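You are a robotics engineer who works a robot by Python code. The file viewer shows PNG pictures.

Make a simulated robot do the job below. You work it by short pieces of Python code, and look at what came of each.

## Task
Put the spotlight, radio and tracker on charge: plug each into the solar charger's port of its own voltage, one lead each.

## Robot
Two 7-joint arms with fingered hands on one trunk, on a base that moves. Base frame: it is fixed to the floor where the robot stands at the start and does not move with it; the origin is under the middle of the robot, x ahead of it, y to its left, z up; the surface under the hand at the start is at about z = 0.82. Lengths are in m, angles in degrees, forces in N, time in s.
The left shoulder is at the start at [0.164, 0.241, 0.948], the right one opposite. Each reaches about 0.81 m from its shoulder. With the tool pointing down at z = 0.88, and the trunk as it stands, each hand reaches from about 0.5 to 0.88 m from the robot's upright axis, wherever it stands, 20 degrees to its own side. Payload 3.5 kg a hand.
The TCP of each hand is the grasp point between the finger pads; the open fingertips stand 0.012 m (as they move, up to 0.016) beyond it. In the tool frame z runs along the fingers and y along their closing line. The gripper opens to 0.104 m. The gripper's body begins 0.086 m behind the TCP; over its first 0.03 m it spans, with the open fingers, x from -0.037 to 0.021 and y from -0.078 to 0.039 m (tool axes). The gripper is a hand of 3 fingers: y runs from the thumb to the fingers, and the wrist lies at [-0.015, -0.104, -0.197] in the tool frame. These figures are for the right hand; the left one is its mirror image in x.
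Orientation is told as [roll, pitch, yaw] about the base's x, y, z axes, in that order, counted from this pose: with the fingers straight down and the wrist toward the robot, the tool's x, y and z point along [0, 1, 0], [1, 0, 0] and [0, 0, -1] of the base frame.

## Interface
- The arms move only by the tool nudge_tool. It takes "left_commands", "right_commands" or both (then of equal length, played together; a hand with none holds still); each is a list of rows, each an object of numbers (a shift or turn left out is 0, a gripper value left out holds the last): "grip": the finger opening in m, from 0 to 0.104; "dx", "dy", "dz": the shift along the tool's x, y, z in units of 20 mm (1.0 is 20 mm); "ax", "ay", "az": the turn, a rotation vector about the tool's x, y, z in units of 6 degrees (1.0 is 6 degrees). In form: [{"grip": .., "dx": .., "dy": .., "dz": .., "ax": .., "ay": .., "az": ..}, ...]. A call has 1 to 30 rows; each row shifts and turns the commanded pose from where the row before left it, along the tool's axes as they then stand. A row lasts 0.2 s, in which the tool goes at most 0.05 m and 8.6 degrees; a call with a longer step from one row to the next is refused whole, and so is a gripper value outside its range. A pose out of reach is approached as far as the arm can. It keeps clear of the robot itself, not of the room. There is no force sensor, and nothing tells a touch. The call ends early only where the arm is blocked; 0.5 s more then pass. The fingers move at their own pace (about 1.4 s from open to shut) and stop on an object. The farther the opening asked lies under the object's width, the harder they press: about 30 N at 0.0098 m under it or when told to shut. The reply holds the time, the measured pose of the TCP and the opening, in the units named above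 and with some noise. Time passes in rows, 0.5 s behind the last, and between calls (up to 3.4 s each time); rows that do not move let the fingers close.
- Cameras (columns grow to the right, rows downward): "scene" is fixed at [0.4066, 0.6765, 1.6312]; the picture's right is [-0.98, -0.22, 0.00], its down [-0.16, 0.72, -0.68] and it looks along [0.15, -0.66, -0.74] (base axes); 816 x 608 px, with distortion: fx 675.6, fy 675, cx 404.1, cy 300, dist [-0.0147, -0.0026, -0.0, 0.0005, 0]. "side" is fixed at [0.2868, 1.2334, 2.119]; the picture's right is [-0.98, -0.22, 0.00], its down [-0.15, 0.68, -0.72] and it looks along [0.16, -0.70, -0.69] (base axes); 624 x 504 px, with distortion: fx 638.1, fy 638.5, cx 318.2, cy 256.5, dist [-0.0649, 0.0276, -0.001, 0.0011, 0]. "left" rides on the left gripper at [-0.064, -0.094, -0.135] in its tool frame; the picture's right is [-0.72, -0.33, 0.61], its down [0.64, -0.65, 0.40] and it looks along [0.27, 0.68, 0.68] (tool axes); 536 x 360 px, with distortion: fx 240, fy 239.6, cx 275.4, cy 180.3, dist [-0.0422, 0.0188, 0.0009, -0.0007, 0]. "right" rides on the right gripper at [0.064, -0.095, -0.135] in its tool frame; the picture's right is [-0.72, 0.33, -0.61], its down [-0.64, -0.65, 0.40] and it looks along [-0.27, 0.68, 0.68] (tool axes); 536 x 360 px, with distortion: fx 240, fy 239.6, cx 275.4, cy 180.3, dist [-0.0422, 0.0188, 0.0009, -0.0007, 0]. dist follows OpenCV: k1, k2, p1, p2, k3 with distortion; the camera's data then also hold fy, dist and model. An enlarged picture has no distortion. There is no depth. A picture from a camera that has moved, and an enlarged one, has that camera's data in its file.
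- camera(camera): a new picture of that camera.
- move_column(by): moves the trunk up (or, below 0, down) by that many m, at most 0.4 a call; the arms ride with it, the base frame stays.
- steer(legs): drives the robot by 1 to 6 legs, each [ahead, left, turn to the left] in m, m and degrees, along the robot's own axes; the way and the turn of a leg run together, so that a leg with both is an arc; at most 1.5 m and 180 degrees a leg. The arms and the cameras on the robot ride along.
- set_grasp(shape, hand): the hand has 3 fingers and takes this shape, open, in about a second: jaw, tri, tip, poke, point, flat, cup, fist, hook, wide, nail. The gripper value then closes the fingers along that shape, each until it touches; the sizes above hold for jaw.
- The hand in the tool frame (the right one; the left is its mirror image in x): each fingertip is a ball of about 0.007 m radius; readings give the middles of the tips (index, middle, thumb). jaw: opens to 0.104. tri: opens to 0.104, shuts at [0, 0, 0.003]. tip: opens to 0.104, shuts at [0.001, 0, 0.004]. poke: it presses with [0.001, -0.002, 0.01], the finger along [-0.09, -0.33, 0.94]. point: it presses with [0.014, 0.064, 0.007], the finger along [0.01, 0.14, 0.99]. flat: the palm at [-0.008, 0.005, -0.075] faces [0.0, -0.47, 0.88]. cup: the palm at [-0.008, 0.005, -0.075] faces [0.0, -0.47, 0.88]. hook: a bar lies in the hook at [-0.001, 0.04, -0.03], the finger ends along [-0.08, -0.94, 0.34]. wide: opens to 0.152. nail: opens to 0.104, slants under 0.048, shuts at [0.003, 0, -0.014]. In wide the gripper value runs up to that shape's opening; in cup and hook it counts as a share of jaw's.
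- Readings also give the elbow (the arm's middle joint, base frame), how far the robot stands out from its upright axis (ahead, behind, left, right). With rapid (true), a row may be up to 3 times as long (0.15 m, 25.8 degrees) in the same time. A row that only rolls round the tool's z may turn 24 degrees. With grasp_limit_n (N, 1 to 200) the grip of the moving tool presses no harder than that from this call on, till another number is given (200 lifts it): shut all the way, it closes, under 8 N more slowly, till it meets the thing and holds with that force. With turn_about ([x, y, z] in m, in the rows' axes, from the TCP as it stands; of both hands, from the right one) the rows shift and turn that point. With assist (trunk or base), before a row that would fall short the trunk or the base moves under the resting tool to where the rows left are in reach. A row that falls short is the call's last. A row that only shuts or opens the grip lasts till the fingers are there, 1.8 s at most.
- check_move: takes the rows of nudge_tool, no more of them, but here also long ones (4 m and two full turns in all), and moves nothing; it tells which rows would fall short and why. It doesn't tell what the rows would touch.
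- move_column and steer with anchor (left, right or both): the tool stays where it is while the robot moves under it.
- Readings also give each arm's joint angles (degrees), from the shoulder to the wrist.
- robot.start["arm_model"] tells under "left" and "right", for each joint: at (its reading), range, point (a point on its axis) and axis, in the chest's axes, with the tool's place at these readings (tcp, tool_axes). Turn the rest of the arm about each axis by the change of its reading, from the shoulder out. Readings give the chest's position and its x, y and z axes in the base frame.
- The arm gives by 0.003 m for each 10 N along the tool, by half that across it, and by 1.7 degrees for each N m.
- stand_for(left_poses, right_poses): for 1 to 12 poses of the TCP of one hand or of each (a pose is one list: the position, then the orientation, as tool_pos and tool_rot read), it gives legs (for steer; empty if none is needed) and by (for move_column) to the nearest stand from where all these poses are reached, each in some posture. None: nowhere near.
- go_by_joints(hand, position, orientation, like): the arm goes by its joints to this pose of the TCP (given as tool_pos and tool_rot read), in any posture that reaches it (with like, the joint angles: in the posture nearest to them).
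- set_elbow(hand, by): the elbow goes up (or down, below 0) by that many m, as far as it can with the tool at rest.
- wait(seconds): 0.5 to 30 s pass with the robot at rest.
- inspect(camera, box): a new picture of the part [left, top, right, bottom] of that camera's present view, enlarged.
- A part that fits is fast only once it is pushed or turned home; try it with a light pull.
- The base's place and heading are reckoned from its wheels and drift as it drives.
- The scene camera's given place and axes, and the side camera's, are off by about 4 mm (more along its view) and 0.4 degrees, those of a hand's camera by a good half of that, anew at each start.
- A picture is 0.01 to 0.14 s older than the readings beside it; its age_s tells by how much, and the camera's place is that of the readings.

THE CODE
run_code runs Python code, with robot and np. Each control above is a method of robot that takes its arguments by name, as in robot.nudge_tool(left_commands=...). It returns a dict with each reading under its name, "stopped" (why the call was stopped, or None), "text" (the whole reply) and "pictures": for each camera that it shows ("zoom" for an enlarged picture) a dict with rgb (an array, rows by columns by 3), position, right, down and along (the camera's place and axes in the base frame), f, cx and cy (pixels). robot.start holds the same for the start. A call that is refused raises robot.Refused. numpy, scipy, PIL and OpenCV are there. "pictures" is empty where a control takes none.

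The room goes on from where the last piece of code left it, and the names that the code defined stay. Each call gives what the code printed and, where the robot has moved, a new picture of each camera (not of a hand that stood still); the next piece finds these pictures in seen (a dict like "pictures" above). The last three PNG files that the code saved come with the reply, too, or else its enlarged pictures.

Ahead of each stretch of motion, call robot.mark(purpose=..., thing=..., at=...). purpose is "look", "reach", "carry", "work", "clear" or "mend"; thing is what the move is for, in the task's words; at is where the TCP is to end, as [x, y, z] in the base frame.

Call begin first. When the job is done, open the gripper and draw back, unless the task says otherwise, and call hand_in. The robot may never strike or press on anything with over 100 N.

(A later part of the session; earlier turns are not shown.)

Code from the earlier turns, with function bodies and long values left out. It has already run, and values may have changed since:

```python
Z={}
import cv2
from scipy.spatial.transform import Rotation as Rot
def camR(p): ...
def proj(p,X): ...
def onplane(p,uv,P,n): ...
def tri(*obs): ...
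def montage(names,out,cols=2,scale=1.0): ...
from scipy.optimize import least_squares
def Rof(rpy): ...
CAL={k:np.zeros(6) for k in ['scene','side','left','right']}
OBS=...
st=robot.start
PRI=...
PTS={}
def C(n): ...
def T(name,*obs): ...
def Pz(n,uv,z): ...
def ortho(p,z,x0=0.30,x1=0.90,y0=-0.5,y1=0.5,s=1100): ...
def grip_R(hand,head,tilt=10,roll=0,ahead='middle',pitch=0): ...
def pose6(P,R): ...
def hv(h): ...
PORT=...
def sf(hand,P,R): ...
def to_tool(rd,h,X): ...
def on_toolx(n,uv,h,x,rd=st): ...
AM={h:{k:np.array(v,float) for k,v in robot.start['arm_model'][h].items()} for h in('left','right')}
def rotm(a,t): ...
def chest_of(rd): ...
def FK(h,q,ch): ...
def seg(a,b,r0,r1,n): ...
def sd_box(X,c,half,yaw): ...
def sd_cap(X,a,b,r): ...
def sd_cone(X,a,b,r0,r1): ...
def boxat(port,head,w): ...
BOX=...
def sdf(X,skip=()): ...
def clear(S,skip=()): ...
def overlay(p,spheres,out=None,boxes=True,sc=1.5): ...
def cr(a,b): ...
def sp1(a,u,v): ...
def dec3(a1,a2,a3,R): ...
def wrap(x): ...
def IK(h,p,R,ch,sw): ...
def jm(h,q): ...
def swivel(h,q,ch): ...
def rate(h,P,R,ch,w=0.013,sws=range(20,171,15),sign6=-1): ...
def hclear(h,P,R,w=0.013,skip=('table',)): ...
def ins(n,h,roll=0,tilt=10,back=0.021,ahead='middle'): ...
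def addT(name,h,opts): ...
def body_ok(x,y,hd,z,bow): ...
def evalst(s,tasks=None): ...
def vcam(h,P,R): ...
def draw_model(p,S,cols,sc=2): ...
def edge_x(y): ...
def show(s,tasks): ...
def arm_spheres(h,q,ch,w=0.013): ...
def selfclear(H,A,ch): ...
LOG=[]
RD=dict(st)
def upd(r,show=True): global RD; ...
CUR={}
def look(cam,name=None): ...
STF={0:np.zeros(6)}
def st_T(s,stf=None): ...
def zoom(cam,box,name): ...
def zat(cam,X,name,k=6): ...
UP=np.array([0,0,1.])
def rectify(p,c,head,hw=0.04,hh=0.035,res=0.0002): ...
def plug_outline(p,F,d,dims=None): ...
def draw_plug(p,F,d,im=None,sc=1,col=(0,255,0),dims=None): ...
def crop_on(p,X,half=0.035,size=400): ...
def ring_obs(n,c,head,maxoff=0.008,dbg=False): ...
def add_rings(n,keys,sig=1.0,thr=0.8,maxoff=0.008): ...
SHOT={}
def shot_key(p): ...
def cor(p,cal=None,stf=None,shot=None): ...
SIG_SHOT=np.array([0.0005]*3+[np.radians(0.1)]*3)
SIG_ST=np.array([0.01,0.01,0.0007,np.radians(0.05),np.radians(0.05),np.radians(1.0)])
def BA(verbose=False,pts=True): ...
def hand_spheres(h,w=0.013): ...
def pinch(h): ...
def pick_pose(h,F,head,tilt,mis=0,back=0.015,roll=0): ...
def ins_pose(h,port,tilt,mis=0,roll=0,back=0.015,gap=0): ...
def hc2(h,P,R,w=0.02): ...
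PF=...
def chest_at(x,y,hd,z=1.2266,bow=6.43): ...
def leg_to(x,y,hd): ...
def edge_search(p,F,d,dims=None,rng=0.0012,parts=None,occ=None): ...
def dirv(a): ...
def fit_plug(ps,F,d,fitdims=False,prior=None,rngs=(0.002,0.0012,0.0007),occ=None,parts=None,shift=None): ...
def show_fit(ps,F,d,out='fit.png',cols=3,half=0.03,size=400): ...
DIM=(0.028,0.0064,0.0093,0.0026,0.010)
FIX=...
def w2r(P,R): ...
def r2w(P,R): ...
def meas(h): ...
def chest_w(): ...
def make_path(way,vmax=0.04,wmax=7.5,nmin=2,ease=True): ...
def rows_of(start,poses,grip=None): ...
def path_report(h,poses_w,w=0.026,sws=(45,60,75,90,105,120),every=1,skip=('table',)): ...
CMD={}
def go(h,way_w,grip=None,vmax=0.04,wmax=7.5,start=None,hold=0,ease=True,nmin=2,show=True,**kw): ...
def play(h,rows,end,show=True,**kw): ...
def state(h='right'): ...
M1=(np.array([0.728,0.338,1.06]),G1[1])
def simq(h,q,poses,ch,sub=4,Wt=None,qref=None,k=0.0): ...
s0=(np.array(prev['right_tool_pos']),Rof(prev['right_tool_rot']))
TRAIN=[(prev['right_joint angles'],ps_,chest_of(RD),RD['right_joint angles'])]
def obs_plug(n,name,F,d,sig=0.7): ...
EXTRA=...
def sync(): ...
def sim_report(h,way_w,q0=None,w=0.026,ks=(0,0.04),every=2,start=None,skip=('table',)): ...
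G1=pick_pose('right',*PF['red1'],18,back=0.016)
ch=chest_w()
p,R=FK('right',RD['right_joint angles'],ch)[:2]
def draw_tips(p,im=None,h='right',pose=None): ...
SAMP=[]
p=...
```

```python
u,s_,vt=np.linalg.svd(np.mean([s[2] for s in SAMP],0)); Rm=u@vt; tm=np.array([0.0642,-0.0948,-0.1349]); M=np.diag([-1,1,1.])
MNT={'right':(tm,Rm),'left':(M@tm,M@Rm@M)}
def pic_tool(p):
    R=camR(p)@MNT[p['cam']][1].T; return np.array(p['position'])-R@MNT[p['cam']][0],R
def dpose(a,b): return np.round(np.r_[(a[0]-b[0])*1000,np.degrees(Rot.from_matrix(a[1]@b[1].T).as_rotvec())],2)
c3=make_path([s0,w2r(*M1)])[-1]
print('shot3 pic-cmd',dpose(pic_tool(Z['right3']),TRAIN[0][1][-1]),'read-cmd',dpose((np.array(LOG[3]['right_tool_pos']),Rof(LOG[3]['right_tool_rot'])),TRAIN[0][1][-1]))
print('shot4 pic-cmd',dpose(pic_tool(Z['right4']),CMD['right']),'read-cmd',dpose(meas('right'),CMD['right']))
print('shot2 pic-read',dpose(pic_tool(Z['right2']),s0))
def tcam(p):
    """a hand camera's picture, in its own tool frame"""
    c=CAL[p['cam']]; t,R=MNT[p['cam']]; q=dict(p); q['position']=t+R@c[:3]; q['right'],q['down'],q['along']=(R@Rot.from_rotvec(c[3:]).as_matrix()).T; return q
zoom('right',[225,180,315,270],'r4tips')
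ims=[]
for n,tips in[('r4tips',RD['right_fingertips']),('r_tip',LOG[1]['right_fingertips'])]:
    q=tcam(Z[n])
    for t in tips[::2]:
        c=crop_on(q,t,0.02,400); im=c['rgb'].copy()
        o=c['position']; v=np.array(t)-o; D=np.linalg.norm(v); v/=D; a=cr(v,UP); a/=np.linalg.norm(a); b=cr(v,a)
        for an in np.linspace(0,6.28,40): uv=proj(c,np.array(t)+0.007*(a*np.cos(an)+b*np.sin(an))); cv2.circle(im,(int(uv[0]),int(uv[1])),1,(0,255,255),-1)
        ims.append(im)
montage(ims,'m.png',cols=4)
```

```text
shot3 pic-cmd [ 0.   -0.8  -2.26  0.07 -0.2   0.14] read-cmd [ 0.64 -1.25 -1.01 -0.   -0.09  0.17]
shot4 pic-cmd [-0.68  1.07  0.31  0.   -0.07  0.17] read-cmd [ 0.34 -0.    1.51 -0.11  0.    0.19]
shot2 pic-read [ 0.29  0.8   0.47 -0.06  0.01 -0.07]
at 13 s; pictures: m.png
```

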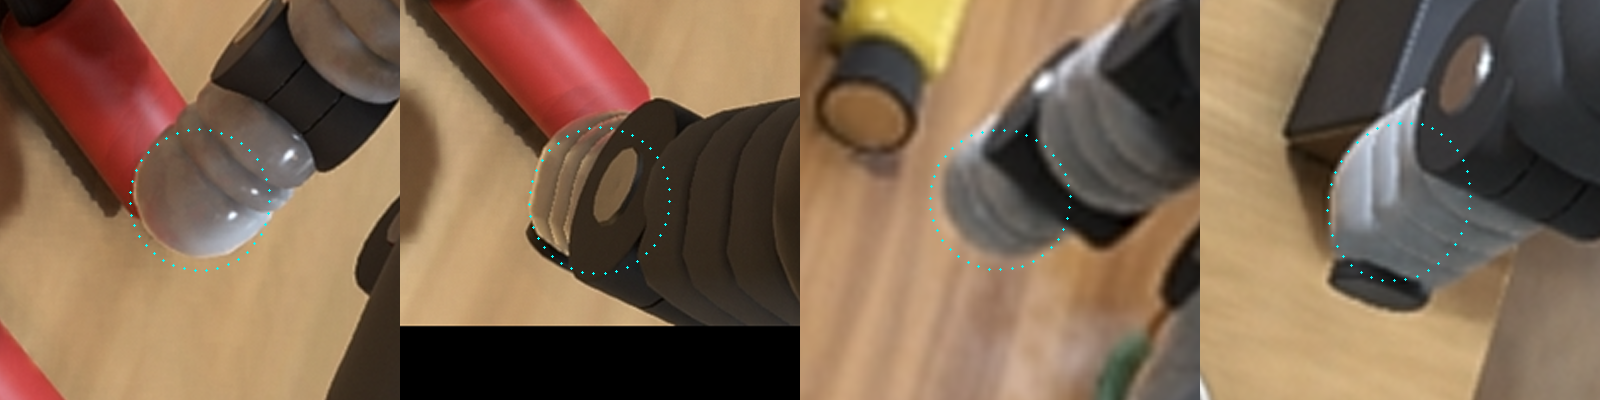

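```python
def hand_occ(P,R,w,h='right',grow=0.0012):
    H=hand_spheres(h,w)[:-2]; Hc=H[:,:3]@R.T+P; r=H[:,3]+grow
    # denser along the fingers
    Hc=np.r_[Hc,(Hc[:26]+Hc[1:27])[np.linalg.norm(Hc[:26]-Hc[1:27],axis=1)<0.03]/2]; r=np.r_[r,((r[:26]+r[1:27])/2)[np.linalg.norm(Hc[:26]-Hc[1:27],axis=1)<0.03]]
    def occ(o,X):
        v=X-o; L=np.linalg.norm(v); v=v/L; t=(Hc-o)@v; dd=np.linalg.norm(Hc-o-t[:,None]*v,axis=1); return bool(((dd<r)&(t<L+0.002)&(t>0.02)).any())
    return occ
def obs_plug(n,name,F,d,sig=0.7,occ=None,rngs=(0.003,0.002,0.001,0.0006)):
    p=C(n); F_,d_,_,qs=fit_plug([p],F,d,prior=lambda a,b:np.r_[(a-F)/1e-5,(b-d)/0.01],shift=0.01,rngs=rngs,occ=occ)
    uv=tuple(proj(qs[0],F-0.01*d)); OBS[name]=[o for o in OBS.get(name,[]) if o[0]!=n]+[(n,uv,sig)]; PTS.setdefault(name,F-0.01*d); return draw_plug(crop_on(qs[0],F-0.011*d,0.03,400),F_,d_)
occ=hand_occ(*r2w(*pic_tool(Z['right4'])),0.028,grow=0.002)
montage([obs_plug('r4a','red1c',PF['red1'][0],hv(5.2),1.0,occ),obs_plug('s4','red2c',PF['red2'][0],hv(5.2),0.7)],'m.png')
FIXT=[]
def addT_(n,t,off_mm,sig):
    q=tcam(Z[n]); t=np.array(t); uv=proj(q,t)+np.array(off_mm)*1e-3*q['f']/((t-q['position'])@q['along']); FIXT.append((n,uv,t,sig))
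addT_('r4tips',RD['right_fingertips'][0],(0.5,-1.0),0.0007); addT_('r4tips',RD['right_fingertips'][2],(0.4,-0.3),0.001); addT_('r_tip',LOG[1]['right_fingertips'][0],(0.8,-0.6),0.001)
import inspect as _i
EXTRA_CAL=[]
_src_BA=None
def BA(verbose=False,pts=True,quiet=False):
    names=list(OBS); cams=list(CAL); sts=[s for s in STF if s!=0]
    shots=sorted({shot_key(Z[o[0]]) for n in names for o in OBS[n]}-{None})
    x0=np.concatenate([CAL[c] for c in cams]+[STF[s] for s in sts]+[SHOT.get(s,np.zeros(6)) for s in shots]+[PTS[n] if n in PTS else tri(*[(C(o[0]),o[1]) for o in OBS[n]])[0] for n in names])
    i1=24; i2=i1+6*len(sts); i3=i2+6*len(shots); pics=sorted({o[0] for n in names for o in OBS[n]}|{f[0] for f in FIX})
    by={pc:[(j,o[1],o[2]) for j,n in enumerate(names) for o in OBS[n] if o[0]==pc] for pc in pics}; cache={}; SK={pc:shot_key(Z[pc]) for pc in pics}
    BY={pc:([b[0] for b in v],np.array([b[1] for b in v]),np.array([b[2] for b in v])[:,None]) for pc,v in by.items() if v}
    def res(x,detail=False):
        cal={c:x[6*i:6*i+6] for i,c in enumerate(cams)}; stf={0:np.zeros(6),**{s:x[i1+6*i:i1+6*i+6] for i,s in enumerate(sts)}}; sh={s:x[i2+6*i:i2+6*i+6] for i,s in enumerate(shots)}; X=x[i3:].reshape(-1,3)
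        r=[cal[c]/np.array(PRI[c]) for c in cams]+[stf[s]/SIG_ST for s in sts]+[sh[s]/SIG_SHOT for s in shots]; D=[]; Cc={}
        for pc in pics:
            z=Z[pc]; sk=SK[pc]; key=(pc,cal[z['cam']].tobytes(),stf[z.get('stand',0)].tobytes() if sk else 0,sh[sk].tobytes() if sk in sh else 0)
            if key not in cache: q=cor(z,cal,stf,sh); cache[key]=(q['position'],np.array([q['right'],q['down'],q['along']]).T)
            o,R=Cc[pc]=cache[key]
            if pc in BY:
                ii,uv,sg=BY[pc]; c=(X[ii]-o)@R; e=c[:,:2]/c[:,2:]*z['f']+[z['cx'],z['cy']]-uv; r.append((e/sg).ravel())
                if detail: D+=[(names[b],pc,np.round(e[i]/z['f']*c[i,2]*1000,2)) for i,b in enumerate(ii)]
        for f in FIX:
            pc,uv,Xf,s=f[:4]; z=Z[pc]; o,R=Cc[pc]
            if len(f)>4: Q,t=st_T(f[4],stf); Xf=Q@Xf+t
            c=(Xf-o)@R; e=(c[:2]/c[2]*z['f']+[z['cx'],z['cy']]-np.array(uv))/z['f']*c[2]; r.append(e/s); D.append(('fix',pc,np.round(e*1000,2)))
        for pc,uv,Xt,s in FIXT:
            z=Z[pc]; cc=cal[z['cam']]; t,R=MNT[z['cam']]; c=(Xt-t-R@cc[:3])@(R@Rot.from_rotvec(cc[3:]).as_matrix()); e=(c[:2]/c[2]*z['f']+[z['cx'],z['cy']]-np.array(uv))/z['f']*c[2]; r.append(e/s); D.append(('fixt',pc,np.round(e*1000,2)))
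        P=dict(zip(names,X))
        for fn in EXTRA: r.append(np.atleast_1d(fn(P)))
        return D if detail else np.concatenate(r)
    s=least_squares(res,x0,x_scale=0.003,loss='soft_l1',f_scale=2,max_nfev=15); x=s.x
    sd=np.sqrt(np.diag(np.linalg.inv(s.jac.T@s.jac))); f6=lambda v:np.round(np.r_[v[:3]*1000,np.degrees(v[3:])],2); pr=(lambda *a:None) if quiet else print
    for i,c in enumerate(cams): CAL[c]=x[6*i:6*i+6]; pr(c,f6(CAL[c]),'sd',f6(sd[6*i:6*i+6]))
    for i,c in enumerate(sts): STF[c]=x[i1+6*i:i1+6*i+6]; print('stand',c,f6(STF[c]),'sd',f6(sd[i1+6*i:i1+6*i+6]))
    for i,c in enumerate(shots):
        SHOT[c]=x[i2+6*i:i2+6*i+6]
        if not quiet or c==shot_key(CUR['right']): print('shot',c[0],np.round(c[1],3),f6(SHOT[c]))
    for j,n in enumerate(names):
        PTS[n]=x[i3+3*j:i3+3*j+3]
        if pts: pr(n,PTS[n],np.round(sd[i3+3*j:i3+3*j+3]*1000,1))
    print('cost %.1f dof %d'%(s.cost,len(s.fun)-len(x)))
    for d in res(x,True):
        if verbose or (np.abs(d[2]).max()>0.6 and not(quiet and d[0]=='fix')): print(d)
    sync()
BA()
```

```text
F [0.7495 0.3315 0.8251] sd [0.01 0.01 0.01] head 5.1 pitch -0.1 sd [0.4 0.5] n [27]  [-0.7  2.2]
F [0.7459 0.3723 0.8251] sd [0.01 0.01 0.01] head 5.4 pitch -0.0 sd [0.2 0.5] n [49]  [-0.1  0. ]
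scene [ 1.75 -2.31  1.21 -0.37  0.17  0.04] sd [1.3  1.18 1.48 0.07 0.08 0.09]
side [-0.2   0.52  1.91 -0.24 -0.17  0.1 ] sd [2.21 2.15 2.98 0.08 0.08 0.1 ]
left [-0.79 -0.2  -0.86 -0.08  0.06 -0.2 ] sd [1.29 0.91 0.95 0.11 0.11 0.1 ]
right [-0.64  1.87 -0.22 -0.06 -0.01  0.15] sd [0.58 0.63 1.3  0.09 0.1  0.09]
stand 1 [-0.68  9.28 -0.18 -0.02  0.01  0.91] sd [1.9  1.23 0.63 0.05 0.05 0.25]
shot left [0.371 0.189 1.23 ] [ 0.16 -0.01  0.11 -0.03 -0.05  0.03]
shot left [0.374 0.19  1.5  ] [-0.15  0.03 -0.05 -0.    0.07  0.  ]
shot right [ 0.414 -0.064  1.547] [-0.03 -0.14 -0.39 -0.08  0.09 -0.01]
shot right [ 0.414 -0.066  1.276] [ 0.17  0.02  0.46  0.02 -0.11 -0.02]
shot right [0.456 0.355 1.548] [-0.19 -0.   -0.02 -0.01  0.08  0.  ]
shot right [0.64  0.222 1.166] [-0.25  0.39  0.07  0.06  0.04  0.01]
shot right [0.643 0.217 0.959] [ 0.38 -0.48 -0.07 -0.01 -0.01 -0.  ]
p12 [0.7123 0.1503 0.8608] [0.9 0.8 1. ]
p24 [0.7193 0.0884 0.8608] [0.9 0.8 1. ]
p5 [0.7262 0.0268 0.8608] [0.9 0.8 1. ]
p9 [ 0.7331 -0.0349  0.8607] [0.9 0.8 1. ]
wh1tip [0.4219 0.094  0.8254] [0.8 0.9 1.2]
mast [0.5526 0.1831 1.0881] [0.7 1.1 1.1]
antL1 [0.5503 0.2376 1.0791] [0.8 0.9 1.1]
antL2 [0.549  0.248  1.0344] [0.8 0.9 1.1]
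antL3 [0.5483 0.2578 0.9895] [0.8 0.9 1.2]
bolt [0.7682 0.2059 0.8237] [1.2 1.  1.6]
spport [ 0.6036 -0.1341  0.8608] [0.8 0.8 1. ]
trport [0.4699 0.18   0.8608] [0.8 0.9 1. ]
bl1tip [ 0.8229 -0.2315  0.8253] [1.4 1.4 1.2]
bl2tip [ 0.8174 -0.1923  0.8253] [1.3 1.4 1.2]
red1c [0.7395 0.3306 0.8254] [1.1 0.9 1.1]
red2c [0.7359 0.3713 0.8254] [1.1 1.  1.2]
cost 16.8 dof 127
('wh1tip', 'd_ant', array([-0.04,  0.83]))
('bolt', 'd_ch', array([-0.25,  0.62]))
('fix', 's_rh', array([-0.09,  0.73]))
('fix', 's_rh', array([-1.22,  0.59]))
('fix', 's_lh', array([ 0.4 , -1.48]))
('fix', 's_lh', array([ 0.4 , -1.18]))
('fix', 'd_rh', array([-0.51,  0.92]))
('fix', 'd_rh', array([-0.86,  0.48]))
('fix', 'd_ant', array([ 0.07, -0.86]))
('fix', 'd_ant', array([ 0.74, -0.58]))
at 13 s; pictures: m.png
```

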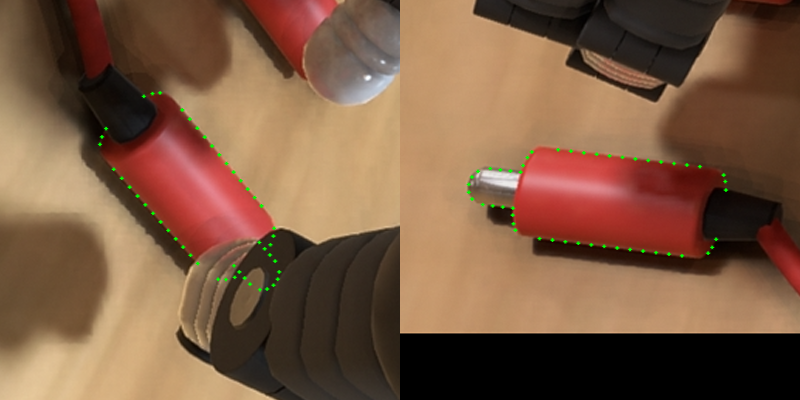

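```python
def true_pose(h='right'):
    p=CUR[h]; P,R=pic_tool(p); e=SHOT.get(shot_key(p))
    if e is not None: P=P+e[:3]; R=Rot.from_rotvec(e[3:]).as_matrix()@R
    return r2w(P,R)
PIN=np.array([0.0002,-0.0003,0.0036])
PF['red1']=(PTS['red1c']+0.01*hv(5.2),5.2); PF['red2']=(PTS['red2c']+0.01*hv(5.3),5.3)
G1=pick_pose('right',*PF['red1'],18,back=0.016,roll=-1.6)
print(dpose(G1,true_pose()))
robot.mark(purpose='reach',thing='first plug of the red lead',at=[float(v) for v in w2r(*G1)[0]])
r=go('right',[G1],start=w2r(*true_pose()),vmax=0.012,nmin=3)
r=play('right',[{'grip':0.0}],CMD['right'])
def snap(tag,X,k=4):
    for c in('scene','side','right'): look(c,c+tag)
    zat('right',X,'r'+tag,k); zat('scene',X,'s'+tag); zat('side',X,'d'+tag)
snap('5',PTS['red1c'],6)
montage([draw_plug(crop_on(C(n),PTS['red1c'],0.035,500),PF['red1'][0],hv(5.2)) for n in('r5','s5','d5')],'m.png',cols=3)
```

```text
[ -0.64   0.04 -21.87   1.6    0.23  -0.19]
rows 5 t 14.1 stopped None | err mm [-1.  -1.4  3.4] deg [-0.32  0.09 -0.19] | w 0.0274 tips [[-0.0004, 0.0213, 0.0043], [-0.0093, -0.0039, -0.047], [-0.0016, -0.0222, 0.0026]]
q [62.4, 53.4, -78.5, 85.4, 59.6, -31.5, -11.3] swivel 89 chest [0.1569, 0.1194, 1.2263] base [0.1274, 0.0888, 48.1]
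rows 1 t 15.9 stopped None | err mm [-0.2 -0.1  2.7] deg [ 0.4  -0.26 -0.3 ] | w 0.0044 tips [[0.0008, 0.0089, 0.0042], [-0.0087, -0.0035, -0.0512], [-0.0015, -0.0115, 0.0018]]
q [62.1, 53.4, -78.3, 85.4, 59.1, -30.8, -11.0] swivel 89 chest [0.1572, 0.1196, 1.2261] base [0.1274, 0.0888, 48.1]
at 16 s; pictures: scene, right, side, m.png
```

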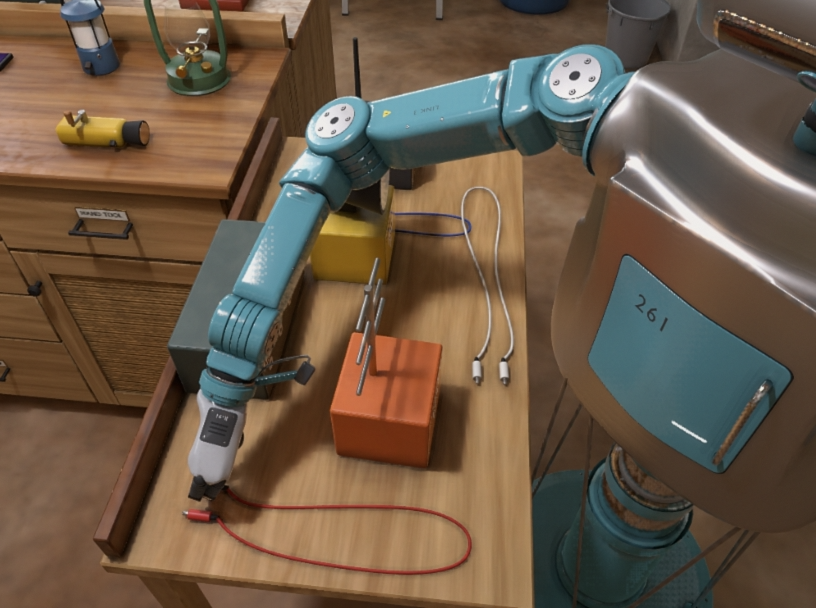

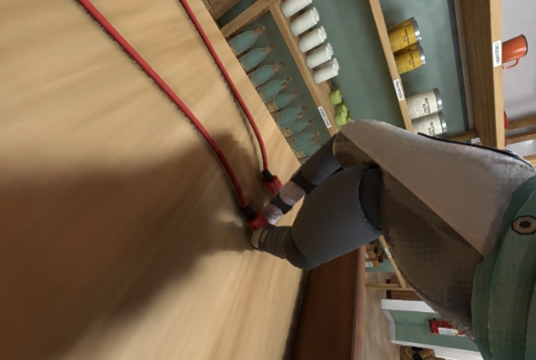

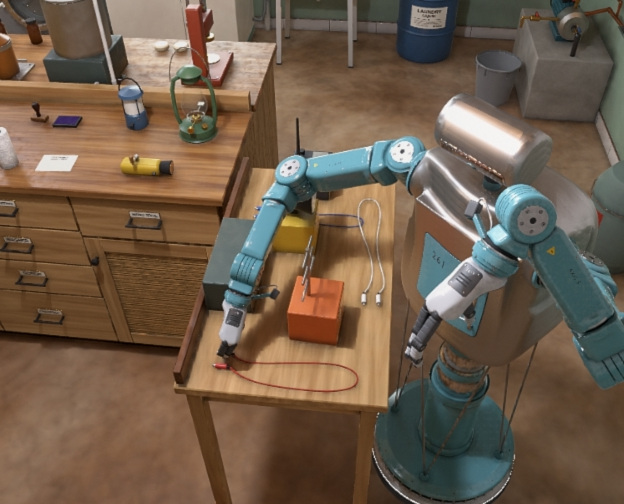

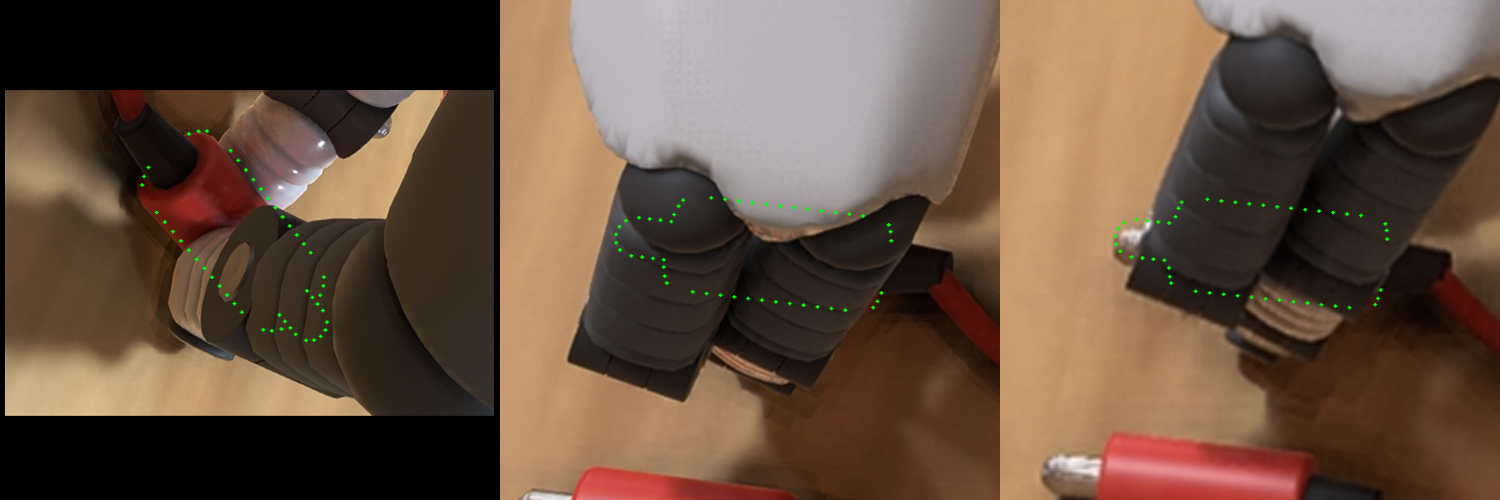

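```python
P,R=true_pose(); print('pic-cmd',dpose(w2r(P,R),CMD['right']))
Fp=PF['red1'][0]
for t in RD['right_fingertips'][::2]:
    X=P+R@np.array(t); print(X,'rel plug: along %.1f side %.1f up %.1f'%((X-Fp)@hv(5.2)*1000,(X-Fp)@hv(95.2)*1000,(X-Fp)[2]*1000))
p=zoom('right',[225,190,305,255],'r5b'); im=draw_plug(C('r5b'),Fp,hv(5.2),sc=1); im=draw_tips(C('r5b'),im,pose=(P,R))
montage([Z['r5b']['rgb'],im],'m.png',cols=1,scale=1.8)
```

```text
pic-cmd [-0.67 -0.2   3.03  0.36 -0.1  -0.39]
[0.7317 0.339  0.828 ] rel plug: along -17.0 side 9.1 up 2.6
[0.7348 0.3187 0.8303] rel plug: along -15.7 side -11.4 up 4.9
at 16 s; pictures: m.png
```

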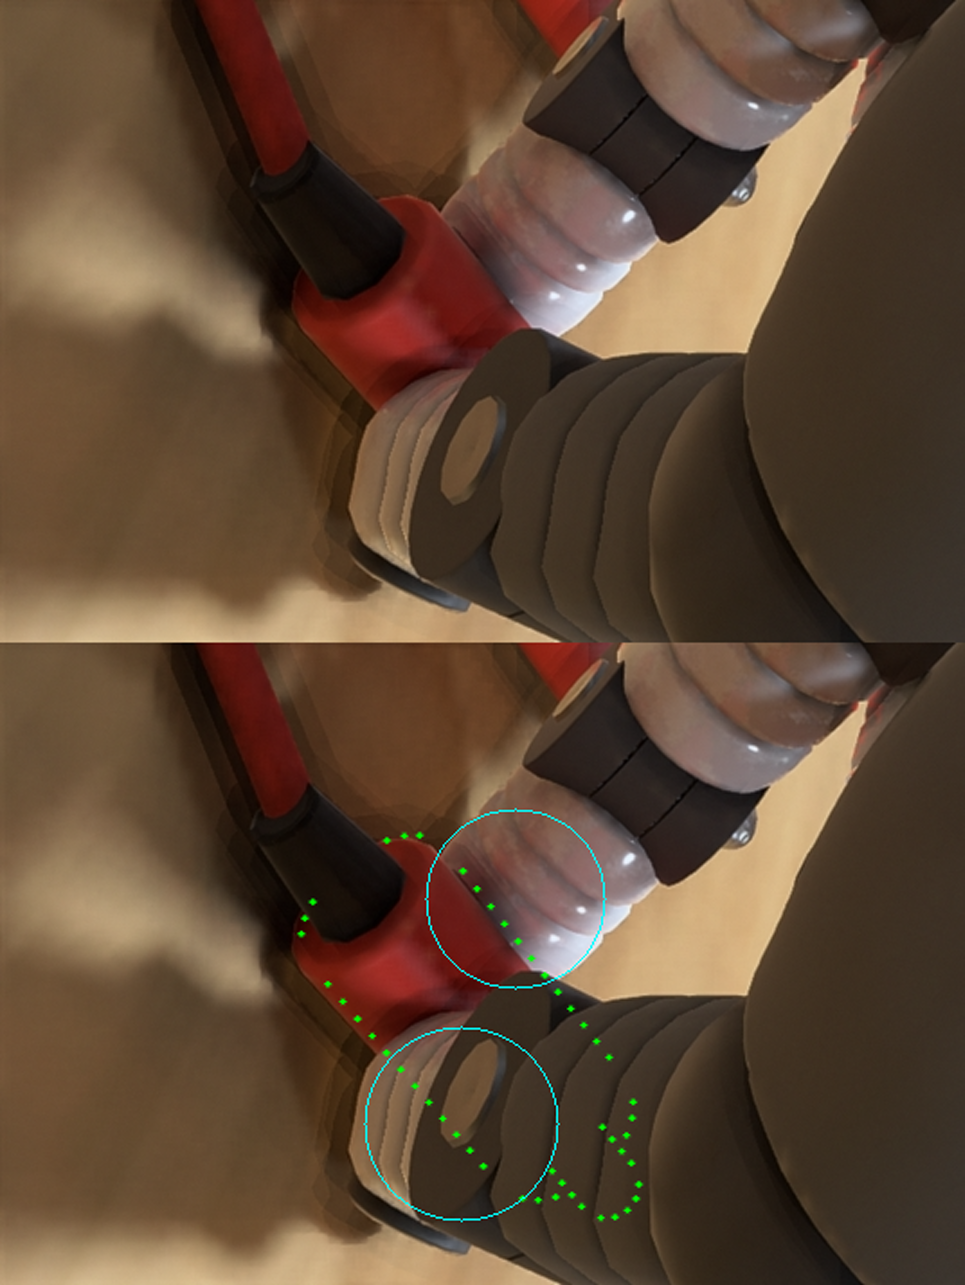

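```python
robot.mark(purpose='carry',thing='first plug of the red lead to the charger\'s 12 V port',at=[float(v) for v in w2r(*ins_pose('right','12',18,0,0,0.016))[0]])
L1=(G1[0]+np.array([-0.004,0,0.040]),G1[1])
r=go('right',[L1],vmax=0.010,hold=1)
Xc=PTS['red1c']+[-0.004,0,0.037]
snap('6',Xc,6)
montage([draw_plug(crop_on(C(n),Xc,0.035,500),PF['red1'][0]+[-0.004,0,0.037],hv(5.2)) for n in('r6','s6','d6')],'m.png',cols=3)
```

```text
rows 8 t 17.6 stopped None | err mm [ 1.2  0.7 -0.5] deg [ 0.08  0.01 -0.29] | w 0.0058 tips [[0.0026, 0.0079, 0.0041], [-0.0096, -0.0022, -0.0596], [-0.0007, -0.0112, 0.0012]]
q [64.8, 56.0, -76.8, 90.9, 60.0, -36.2, -9.5] swivel 88 chest [0.1581, 0.1196, 1.2257] base [0.1274, 0.0889, 48.1]
at 18 s; pictures: scene, right, side, m.png
```

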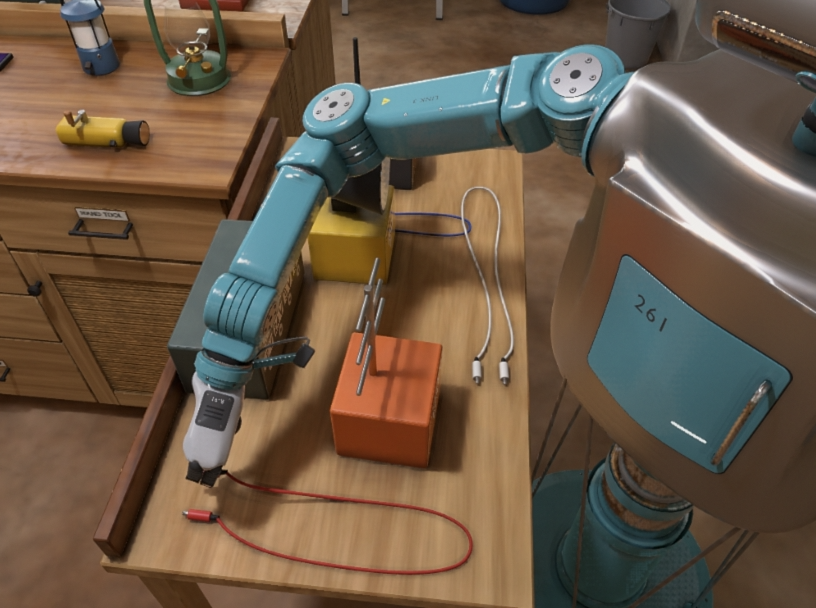

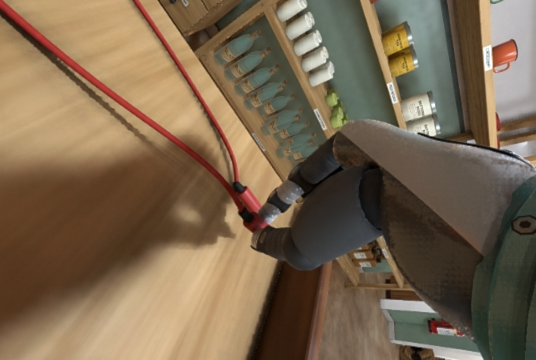

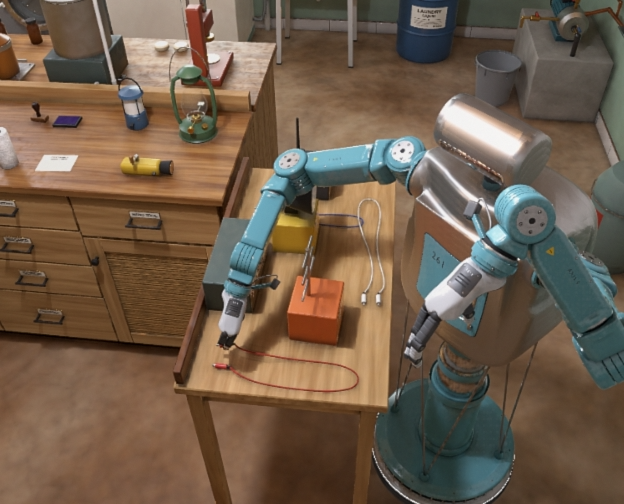

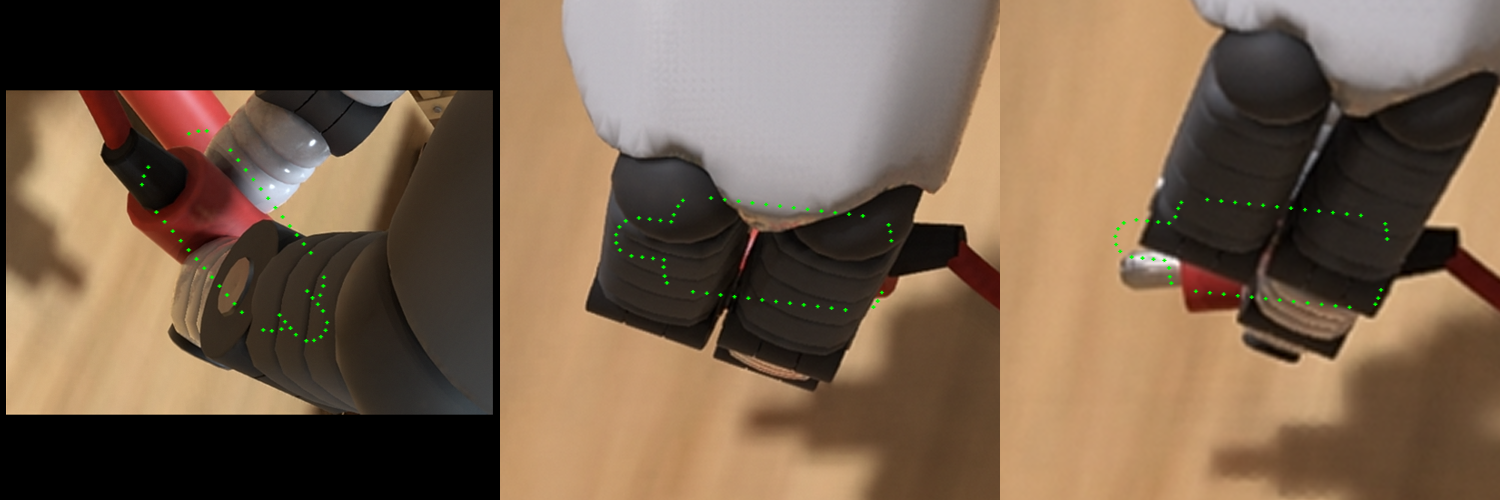

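```python
REL=[0.0040,0.0029,0.010]
_po=plug_outline
def plug_outline(p,F,d,dims=None):
    out=_po(p,F,d,dims); L=(dims or DIM)[0]; o=p['position']
    for t in np.linspace(0.0025,REL[2]-0.001,6):
        c=F-d*(L+t); r=REL[0]+(REL[1]-REL[0])*t/REL[2]
        v=o-c; ax=v@d; v=v-d*ax; D=np.linalg.norm(v); v/=D; w=cr(d,v); s=np.clip((r+ax*(REL[0]-REL[1])/REL[2])/D,-1,1)
        for sg in(1,-1): n=v*s+sg*w*np.sqrt(1-s*s); out.append((c+n*r,n,'body'))
    c=F-d*(L+REL[2]); v=o-c; behind=v@d<0; v=v-d*(v@d); v/=np.linalg.norm(v); w=cr(d,v)
    for a in np.radians([-60,-40,40,60]): n=v*np.cos(a)+w*np.sin(a); out.append((c+(-n if behind else n)*REL[1],-d,'end'))
    return out
montage([draw_plug(crop_on(C(n),PF['red1'][0]-0.028*hv(5.2),0.016,400),PF['red1'][0],hv(5.2)) for n in('s_red','r3red','r4a')],'m.png',cols=3)
```

```text
at 18 s; pictures: m.png
```

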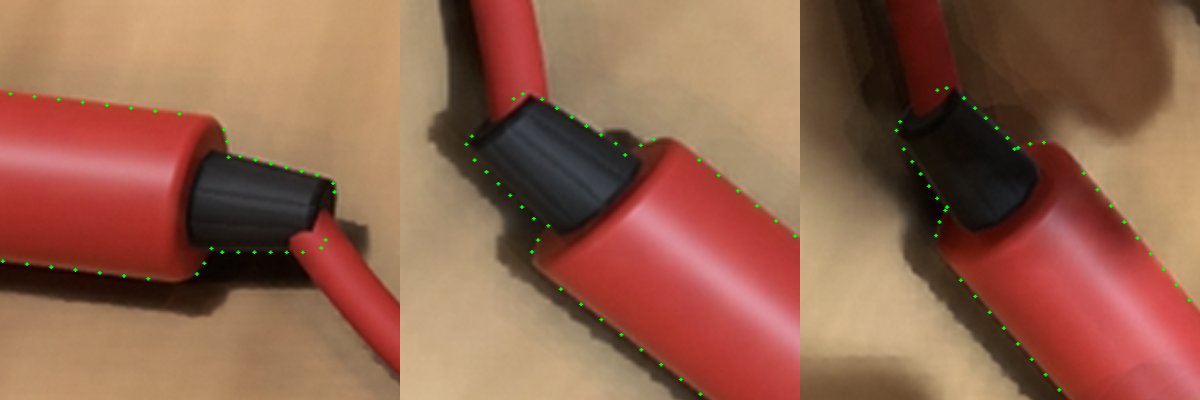

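```python
REL=[0.0038,0.0027,0.0099]
cr6={n:crop_on(C(n),Xc,0.035,500) for n in('r6','s6','d6')}
E,res_=tri((cr6['r6'],(117,143)),(cr6['s6'],(459,240)),(cr6['d6'],(453,243))); print(E,res_)
d0=hv(14); F0=E+d0*0.0379
P,R=true_pose(); occ=hand_occ(P,R,0.006,grow=0.0008)
ps=[C('r6'),C('s6'),C('d6')]
F,d,_,qs=fit_plug(ps,F0,d0,occ=occ,shift=0.0004,rngs=(0.0015,0.001,0.0006))
show_fit(qs,F,d,half=0.032,size=500)
def in_hand(F,d,pose=None):
    P,R=pose or true_pose(); Ft=R.T@(F-P); dt=R.T@d
    print('in hand: F',np.round(Ft*1000,1),'d',dt,'tilt %.1f mis %.1f'%(np.degrees(np.arctan2(dt[2],-dt[0])),-np.degrees(np.arcsin(dt[1]))))
    for t in RD['right_fingertips'][::2]:
        v=np.array(t)-Ft; a=v@dt; print('  tip along %.1f'%(a*1000),'off',np.round((v-a*dt)*1000,1))
    return Ft,dt
HAND=in_hand(F,d)
```

```text
[0.7079 0.3227 0.8617] [0.2, 0.2, 0.4]
F [0.7445 0.3321 0.8615] sd [0.35 0.49 0.7 ] head 13.8 pitch 0.6 sd [0.6 0.8] n [34, 6, 7]  [-0.3 -0.3 -0.3 -0.1  0.  -0.2]
in hand: F [-12.3   0.3  11.8] d [-0.9409  0.1551  0.301 ] tilt 17.7 mis -8.9
  tip along -15.2 off [ 0.6 10.  -3.1]
  tip along -15.9 off [-3.3 -9.  -5.8]
at 18 s; pictures: fit.png
```

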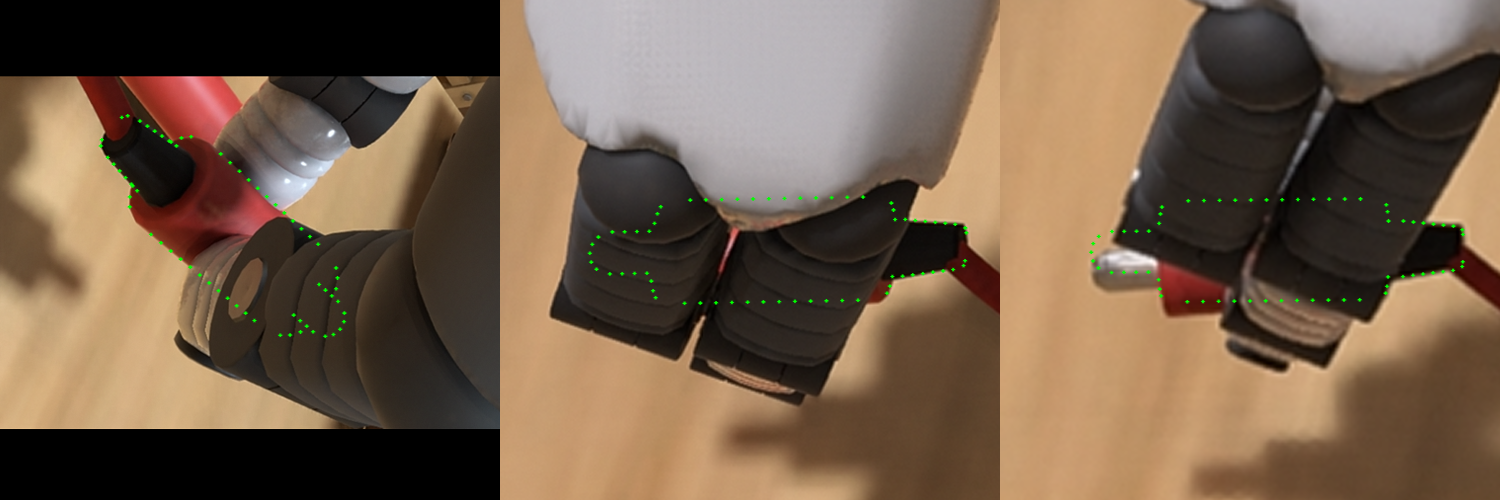

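```python
def tip_prior(obs,sig=0.00008):
    def f(F,d):
        X=F+d*(DIM[2]-DIM[3]); r=[]
        for p,uv in obs: r.append((proj(p,X)-np.array(uv))/p['f']*((X-p['position'])@p['along'])/sig)
        return np.concatenate(r)
    return f
tp=[(cr6['d6'],(139,270))]
v=onplane(*tp[0],F+d*0.0067,cr6['d6']['along']); d0=v-E; d0/=np.linalg.norm(d0); F0=E+d0*0.0379
occ1=hand_occ(P,R,0.006,grow=0.0008); occ2=hand_occ(P,R,0.006,grow=-0.003)
occ=lambda o,X: occ1(o,X) if np.linalg.norm(o-X)<0.4 else occ2(o,X)
F,d,_,qs=fit_plug(ps,F0,d0,occ=occ,shift=0.0003,rngs=(0.001,0.0007,0.0005),prior=tip_prior(tp))
show_fit(qs,F,d,half=0.032,size=500); HAND=in_hand(F,d)
```

```text
F [0.7442 0.3332 0.8595] sd [0.18 0.32 0.47] head 16.0 pitch -1.8 sd [0.2 0.3] n [33, 21, 21]  [-0.9 -0.2 -0.1  0.1  0.1  0.1]
in hand: F [-11.5   1.4  13.7] d [-0.9207  0.1909  0.3403] tilt 20.3 mis -11.0
  tip along -15.0 off [ 0.3  9.4 -4.5]
  tip along -16.6 off [-4.5 -9.4 -6.9]
at 18 s; pictures: fit.png
```

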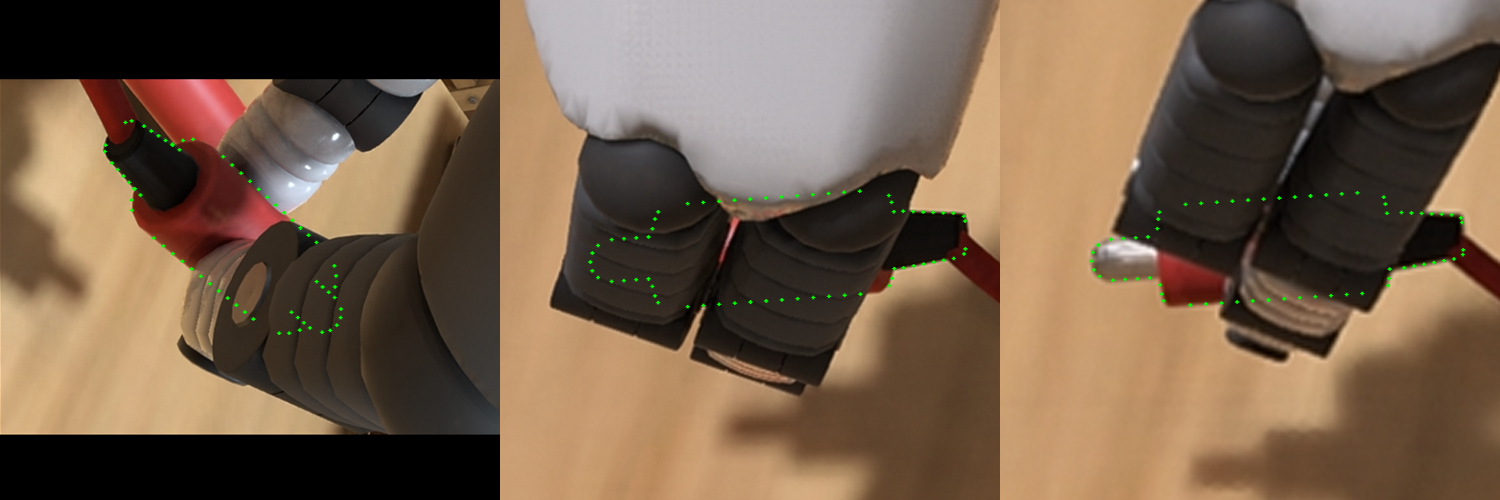

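```python
P,R=true_pose()
for nm,a,b in[('mPIP outer-far corner',(86,311),(142,246)),('mPIP inner corner',(207,349),(256,284)),('iPIP outer',(338,383),(379,316))]:
    X,e=tri((cr6['s6'],a),(cr6['d6'],b)); print(nm,R.T@(X-P),e)
H=hand_spheres('right',0.006); H=np.c_[H[:,:3]@R.T+P,H[:,3]]
montage([overlay(crop_on(C(n),P+R@np.array([0,0.0,-0.04]),0.07,600),[H],boxes=False,sc=1) for n in('s6','d6')],'m.png')
```

```text
mPIP outer-far corner [-0.019   0.0304 -0.0265] [0.1, 0.1]
mPIP inner corner [-0.0026  0.0313 -0.0271] [0.0, 0.0]
iPIP outer [ 0.0148  0.032  -0.0292] [0.3, 0.3]
at 18 s; pictures: m.png
```

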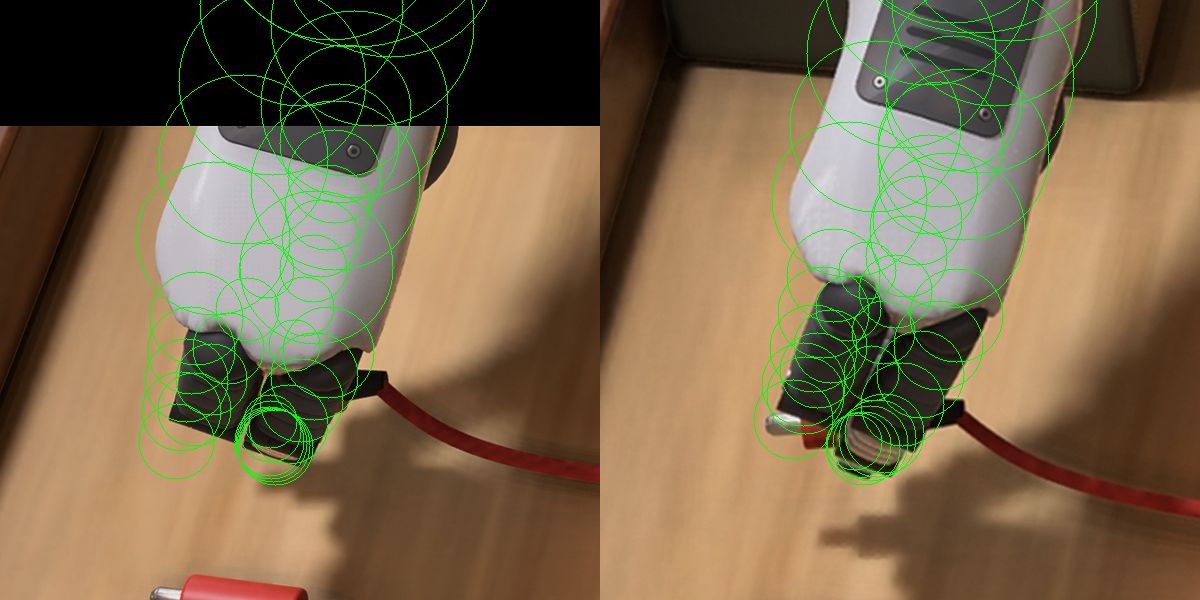

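```python
def hand_spheres(h,w=0.013):
    g=w/2+0.0075; k=(0.059-g)/0.0455; S=[]; m=np.clip((0.027-w)/0.02,0,1)
    it=[0.001,g,0.004]; iD=[0.003,0.0535-0.030*k,-0.012+0.002*k]; iP=[0.006,0.044-0.013*k,-0.036+0.002*k]; iM=[0.012,0.030,-0.079]
    mt=[-0.0094,-0.003,-0.047-0.012*m]; mD=[-0.011,0.010-0.008*m,-0.033-0.007*m]; mP=[-0.013+0.0015*m,0.035-0.009*m,-0.035+0.002*m]; mM=[-0.015,0.032,-0.080]
    tt=[0,-g,0.003]; tI=[-0.001,-0.053+0.029*k,-0.018+0.003*k]; tM=[-0.002,-0.041+0.012*k,-0.049]; tb=[-0.003,-0.028,-0.08]
    for t_,D,P,M in[(it,iD,iP,iM),(mt,mD,mP,mM)]:
        S+=seg(t_,D,0.0075,0.009,3)+seg(D,P,0.009,0.0095,4)[1:]+seg(P,M,0.0095,0.010,5)[1:]
    S+=seg(tt,tI,0.0085,0.009,3)+seg(tI,tM,0.009,0.012,4)[1:]+seg(tM,tb,0.014,0.016,3)[1:]
    for x in(-0.016,0.004): S+=seg([x,0.018,-0.092],[x*0.6-0.006,-0.045,-0.125],0.018,0.024,5)
    W=np.array([-0.015,-0.104,-0.197]); a=np.array([0,0.6,0.8])
    S+=seg(W+a*0.085,W+a*0.03,0.036,0.042,3)
    S+=[[0.068,-0.105,-0.147,0.021],[0.04,-0.088,-0.15,0.016]]
    S=np.array(S)
    if h=='left': S[:,0]*=-1
    return S
def hand_for(F,f,roll,HAND_=None):
    """tool pose that puts the held plug's front at F, pointing along f; roll 0 = closing line level"""
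    Ft,dt=HAND_ or HAND; y=np.array([0,1.,0]); y=y-dt*(dt@y); y/=np.linalg.norm(y); A=np.array([dt,y,cr(dt,y)]).T
    l=cr(UP,f); l/=np.linalg.norm(l); B=np.array([f,l,cr(f,l)]).T; R=rotm(f,-np.radians(roll))@B@A.T
    return np.array(F)-R@Ft,R
def at_port(port,gap,roll,du=0,dv=0):
    c,hd=PORT[port]; return hand_for(c-gap*hv(hd)+du*hv(hd+90)+dv*UP,hv(hd),roll)
def pin_vis(port,gap,roll,w=0.006):
    P,R=at_port(port,gap,roll); occ=hand_occ(P,R,w,grow=0); c,hd=PORT[port]
    return [''.join('x' if occ(C(n)['position'],c+(-gap+a)*hv(hd)) else 'o' for a in(0.009,0.006,0.003,0,-0.003))+('X' if occ(C(n)['position'],c) else 'O') for n in('scene0','side0')]
BOX['ch']=boxat((PTS['p12']+PTS['p9'])/2,6.5,0.258)
for roll in(-20,-10,0,10,20): print(roll,hc2('right',*at_port('12',0,roll),0.006),hc2('right',*at_port('12',0.014,roll),0.006),hc2('right',*at_port('12',0.014,roll),0.022),pin_vis('12',0.014,roll))
I0=at_port('12',0.015,0); cur=true_pose()
def pitched(R,a,hd=6.5): return rotm(hv(hd+90),np.radians(a))@R
mid1=(np.array([0.706,0.265,0.872]),pitched(I0[1],9)); mid2=(np.array([0.680,0.20,0.872]),pitched(I0[1],7))
print(I0[0]); q=sim_report('right',[mid1,mid2,I0],w=0.006,every=1,start=cur)
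for P,R in make_path([cur,mid1,mid2,I0]):
    X=P+R@(HAND[0]+HAND[1]*0.007); print(clear(np.array([list(X)+[0.003]]),('table',))[:2],end=' ')
```

```text
-20 2ch15 10head43 10head43 ['ooooxO', 'oooooO']
-10 2ch15 16ch15 14ch15 ['ooooxO', 'oooooO']
0 2ch15 16ch15 14ch15 ['xxxxxO', 'oooxxO']
10 2ch15 8a341 8a341 ['xxxxxO', 'oxxxxO']
20 -5a341 -9a341 -9a341 ['xxxxxX', 'ooxxxO']
[0.6818 0.1484 0.8697]
0 [0.7272 0.3244 0.8693] hand 48 tr41  | sw88 c33head s271 j52(4) | sw89 c35head s272 j52(4)
1 [0.7207 0.3055 0.8706] hand 41 mast41  | sw89 c30head s276 j48(4) | sw90 c34head s277 j48(4)
2 [0.7092 0.2737 0.8719] hand 27 mast41  | sw90 c28head s277 j42(4) | sw92 c34head s277 j42(4)
3 [0.6949 0.2422 0.872 ] hand 15 a341  | sw94 c31head s253 j35(4) | sw95 c38head s253 j35(4)
4 [0.6812 0.2105 0.872 ] hand -2 a341  | sw98 c30a1 s230 j28(4) | sw99 c30a1 s230 j28(4)
5 [0.6802 0.176  0.8713] hand 4 a341  | sw103 c34a2 s220 j23(4) | sw104 c34a2 s220 j23(4)
6 [0.6812 0.1553 0.8701] hand 16 ch15  | sw107 c32head s215 j20(4) | sw108 c34head s215 j20(4)
7 [0.6818 0.1484 0.8697] hand 17 ch15  | sw109 c30head s214 j20(4) | sw109 c31head s214 j20(4)
(0.067, 'rail') (0.076, 'rail') (0.0826, 'ch') (0.0528, 'ch') (0.0231, 'ch') (0.0041, 'ch') (0.0049, 'ch') (0.0049, 'ch')
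at 18 s; pictures: none, as the robot has not moved
```

```python
def plug_spheres(HAND_=None):
    Ft,dt=HAND_ or HAND; return np.array([list(Ft+dt*0.0067)+[0.003]]+[list(Ft-dt*a)+[0.0065] for a in(0.0065,0.014,0.022,0.032)])
def min_clear(h,poses,w,held=True,sub=3,start=None,skip=('table',)):
    S=np.r_[hand_spheres(h,w),[[-0.015,-0.104,-0.197,0.052]]]; out=[]; prev=start or poses[0]
    if held: S=np.r_[S,plug_spheres()]
    for P,R in poses:
        b=(9,)
        for s in range(1,sub+1):
            Pt=prev[0]+(P-prev[0])*s/sub; Rt=Rot.from_rotvec(Rot.from_matrix(R@prev[1].T).as_rotvec()*s/sub).as_matrix()@prev[1]
            b=min(b,clear(np.c_[S[:,:3]@Rt.T+Pt,S[:,3]],skip))
        out.append('%.0f%s%d'%(b[0]*1000,b[1],b[2])); prev=(P,R)
    return ' '.join(out)
I0=at_port('12',0.016,-10)
def yawed(R,a): return rotm(UP,np.radians(a))@R
mid1=(np.array([0.703,0.262,0.872]),pitched(yawed(I0[1],11),10)); mid2=(np.array([0.678,0.198,0.872]),pitched(yawed(I0[1],7),9))
way=[mid1,mid2,I0]; poses=make_path([cur]+way,0.03); print(min_clear('right',poses,0.006,start=cur))
q=sim_report('right',way,w=0.006,every=2,start=cur); print(np.round(q))
```

```text
47tr41 46ch38 29ch38 14ch26 10ch26 15ch44 6ch44 7ch44 6ch44
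1 [0.7193 0.3043 0.8706] hand 46 ch38  | sw91 c26head s282 j50(4) | sw93 c30head s282 j50(4)
3 [0.6905 0.2358 0.872 ] hand 10 ch26  | sw101 c30head s265 j38(4) | sw102 c34head s265 j38(4)
5 [0.6787 0.1659 0.871 ] hand 16 ch15  | sw112 c22head s229 j25(4) | sw112 c22head s229 j25(4)
7 [0.681  0.1468 0.8698] hand 18 ch15  | sw117 c12head s219 j21(4) | sw116 c12head s219 j21(4)
[ 52.  91. -87. 123.  -1. -18.  56.]
at 18 s; pictures: none, as the robot has not moved
```

```python
I0=at_port('12',0.016,-5); print(pin_vis('12',0.016,-5))
Rm_=at_port('12',0.016,-10)[1]
mid1=(np.array([0.703,0.262,0.872]),pitched(yawed(Rm_,11),8)); mid2=(np.array([0.677,0.198,0.872]),pitched(yawed(Rm_,7),8))
way=[mid1,mid2,I0]; poses=make_path([cur]+way,0.03); print(min_clear('right',poses,0.006,start=cur))
q=sim_report('right',way,w=0.006,every=2,start=cur)
r=go('right',way,start=w2r(*cur),vmax=0.028,hold=1); state(); print(np.round(q))
Xc=PORT['12'][0]-0.02*hv(6.5)
snap('7',Xc,6); zoom('right',[215,150,395,330],'r7w')
Fp=PORT['12'][0]-0.016*hv(6.5)
montage([draw_plug(crop_on(C(n),Xc,0.04,500),Fp,hv(6.5)) for n in('r7','s7','d7')]+['r7w'],'m.png',cols=2)
```

```text
['oxxxxO', 'oooooO']
46tr41 45ch38 28ch38 14ch26 12ch26 15ch44 7ch44 7ch44 6ch44
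1 [0.7179 0.3005 0.8708] hand 43 ch38  | sw92 c25head s284 j49(4) | sw93 c29head s284 j49(4)
3 [0.688  0.2317 0.872 ] hand 12 ch26  | sw101 c31head s258 j36(4) | sw103 c34head s258 j36(4)
5 [0.6781 0.1644 0.8709] hand 17 ch15  | sw111 c25head s225 j24(4) | sw111 c25head s225 j24(4)
7 [0.6809 0.1475 0.8698] hand 18 ch15  | sw113 c22head s216 j20(4) | sw113 c22head s216 j20(4)
rows 11 t 20.3 stopped None | err mm [ 0.6 -0.3  1.1] deg [0.1  0.32 0.19] | w 0.0001 tips [[0.0026, 0.0014, 0.0029], [-0.0084, -0.0043, -0.056], [-0.005, -0.0029, 0.001]]
q [41.3, 90.1, -73.1, 123.7, 17.5, -23.8, 37.5] swivel 113 chest [0.1581, 0.1196, 1.2257] base [0.1274, 0.0889, 48.1]
clear hand (0.017, 'ch', 15) arm (0.0227, 'head', 15)
[ 54.  90. -86. 124.  16. -24.  38.]
at 20 s; pictures: scene, right, side, m.png
```

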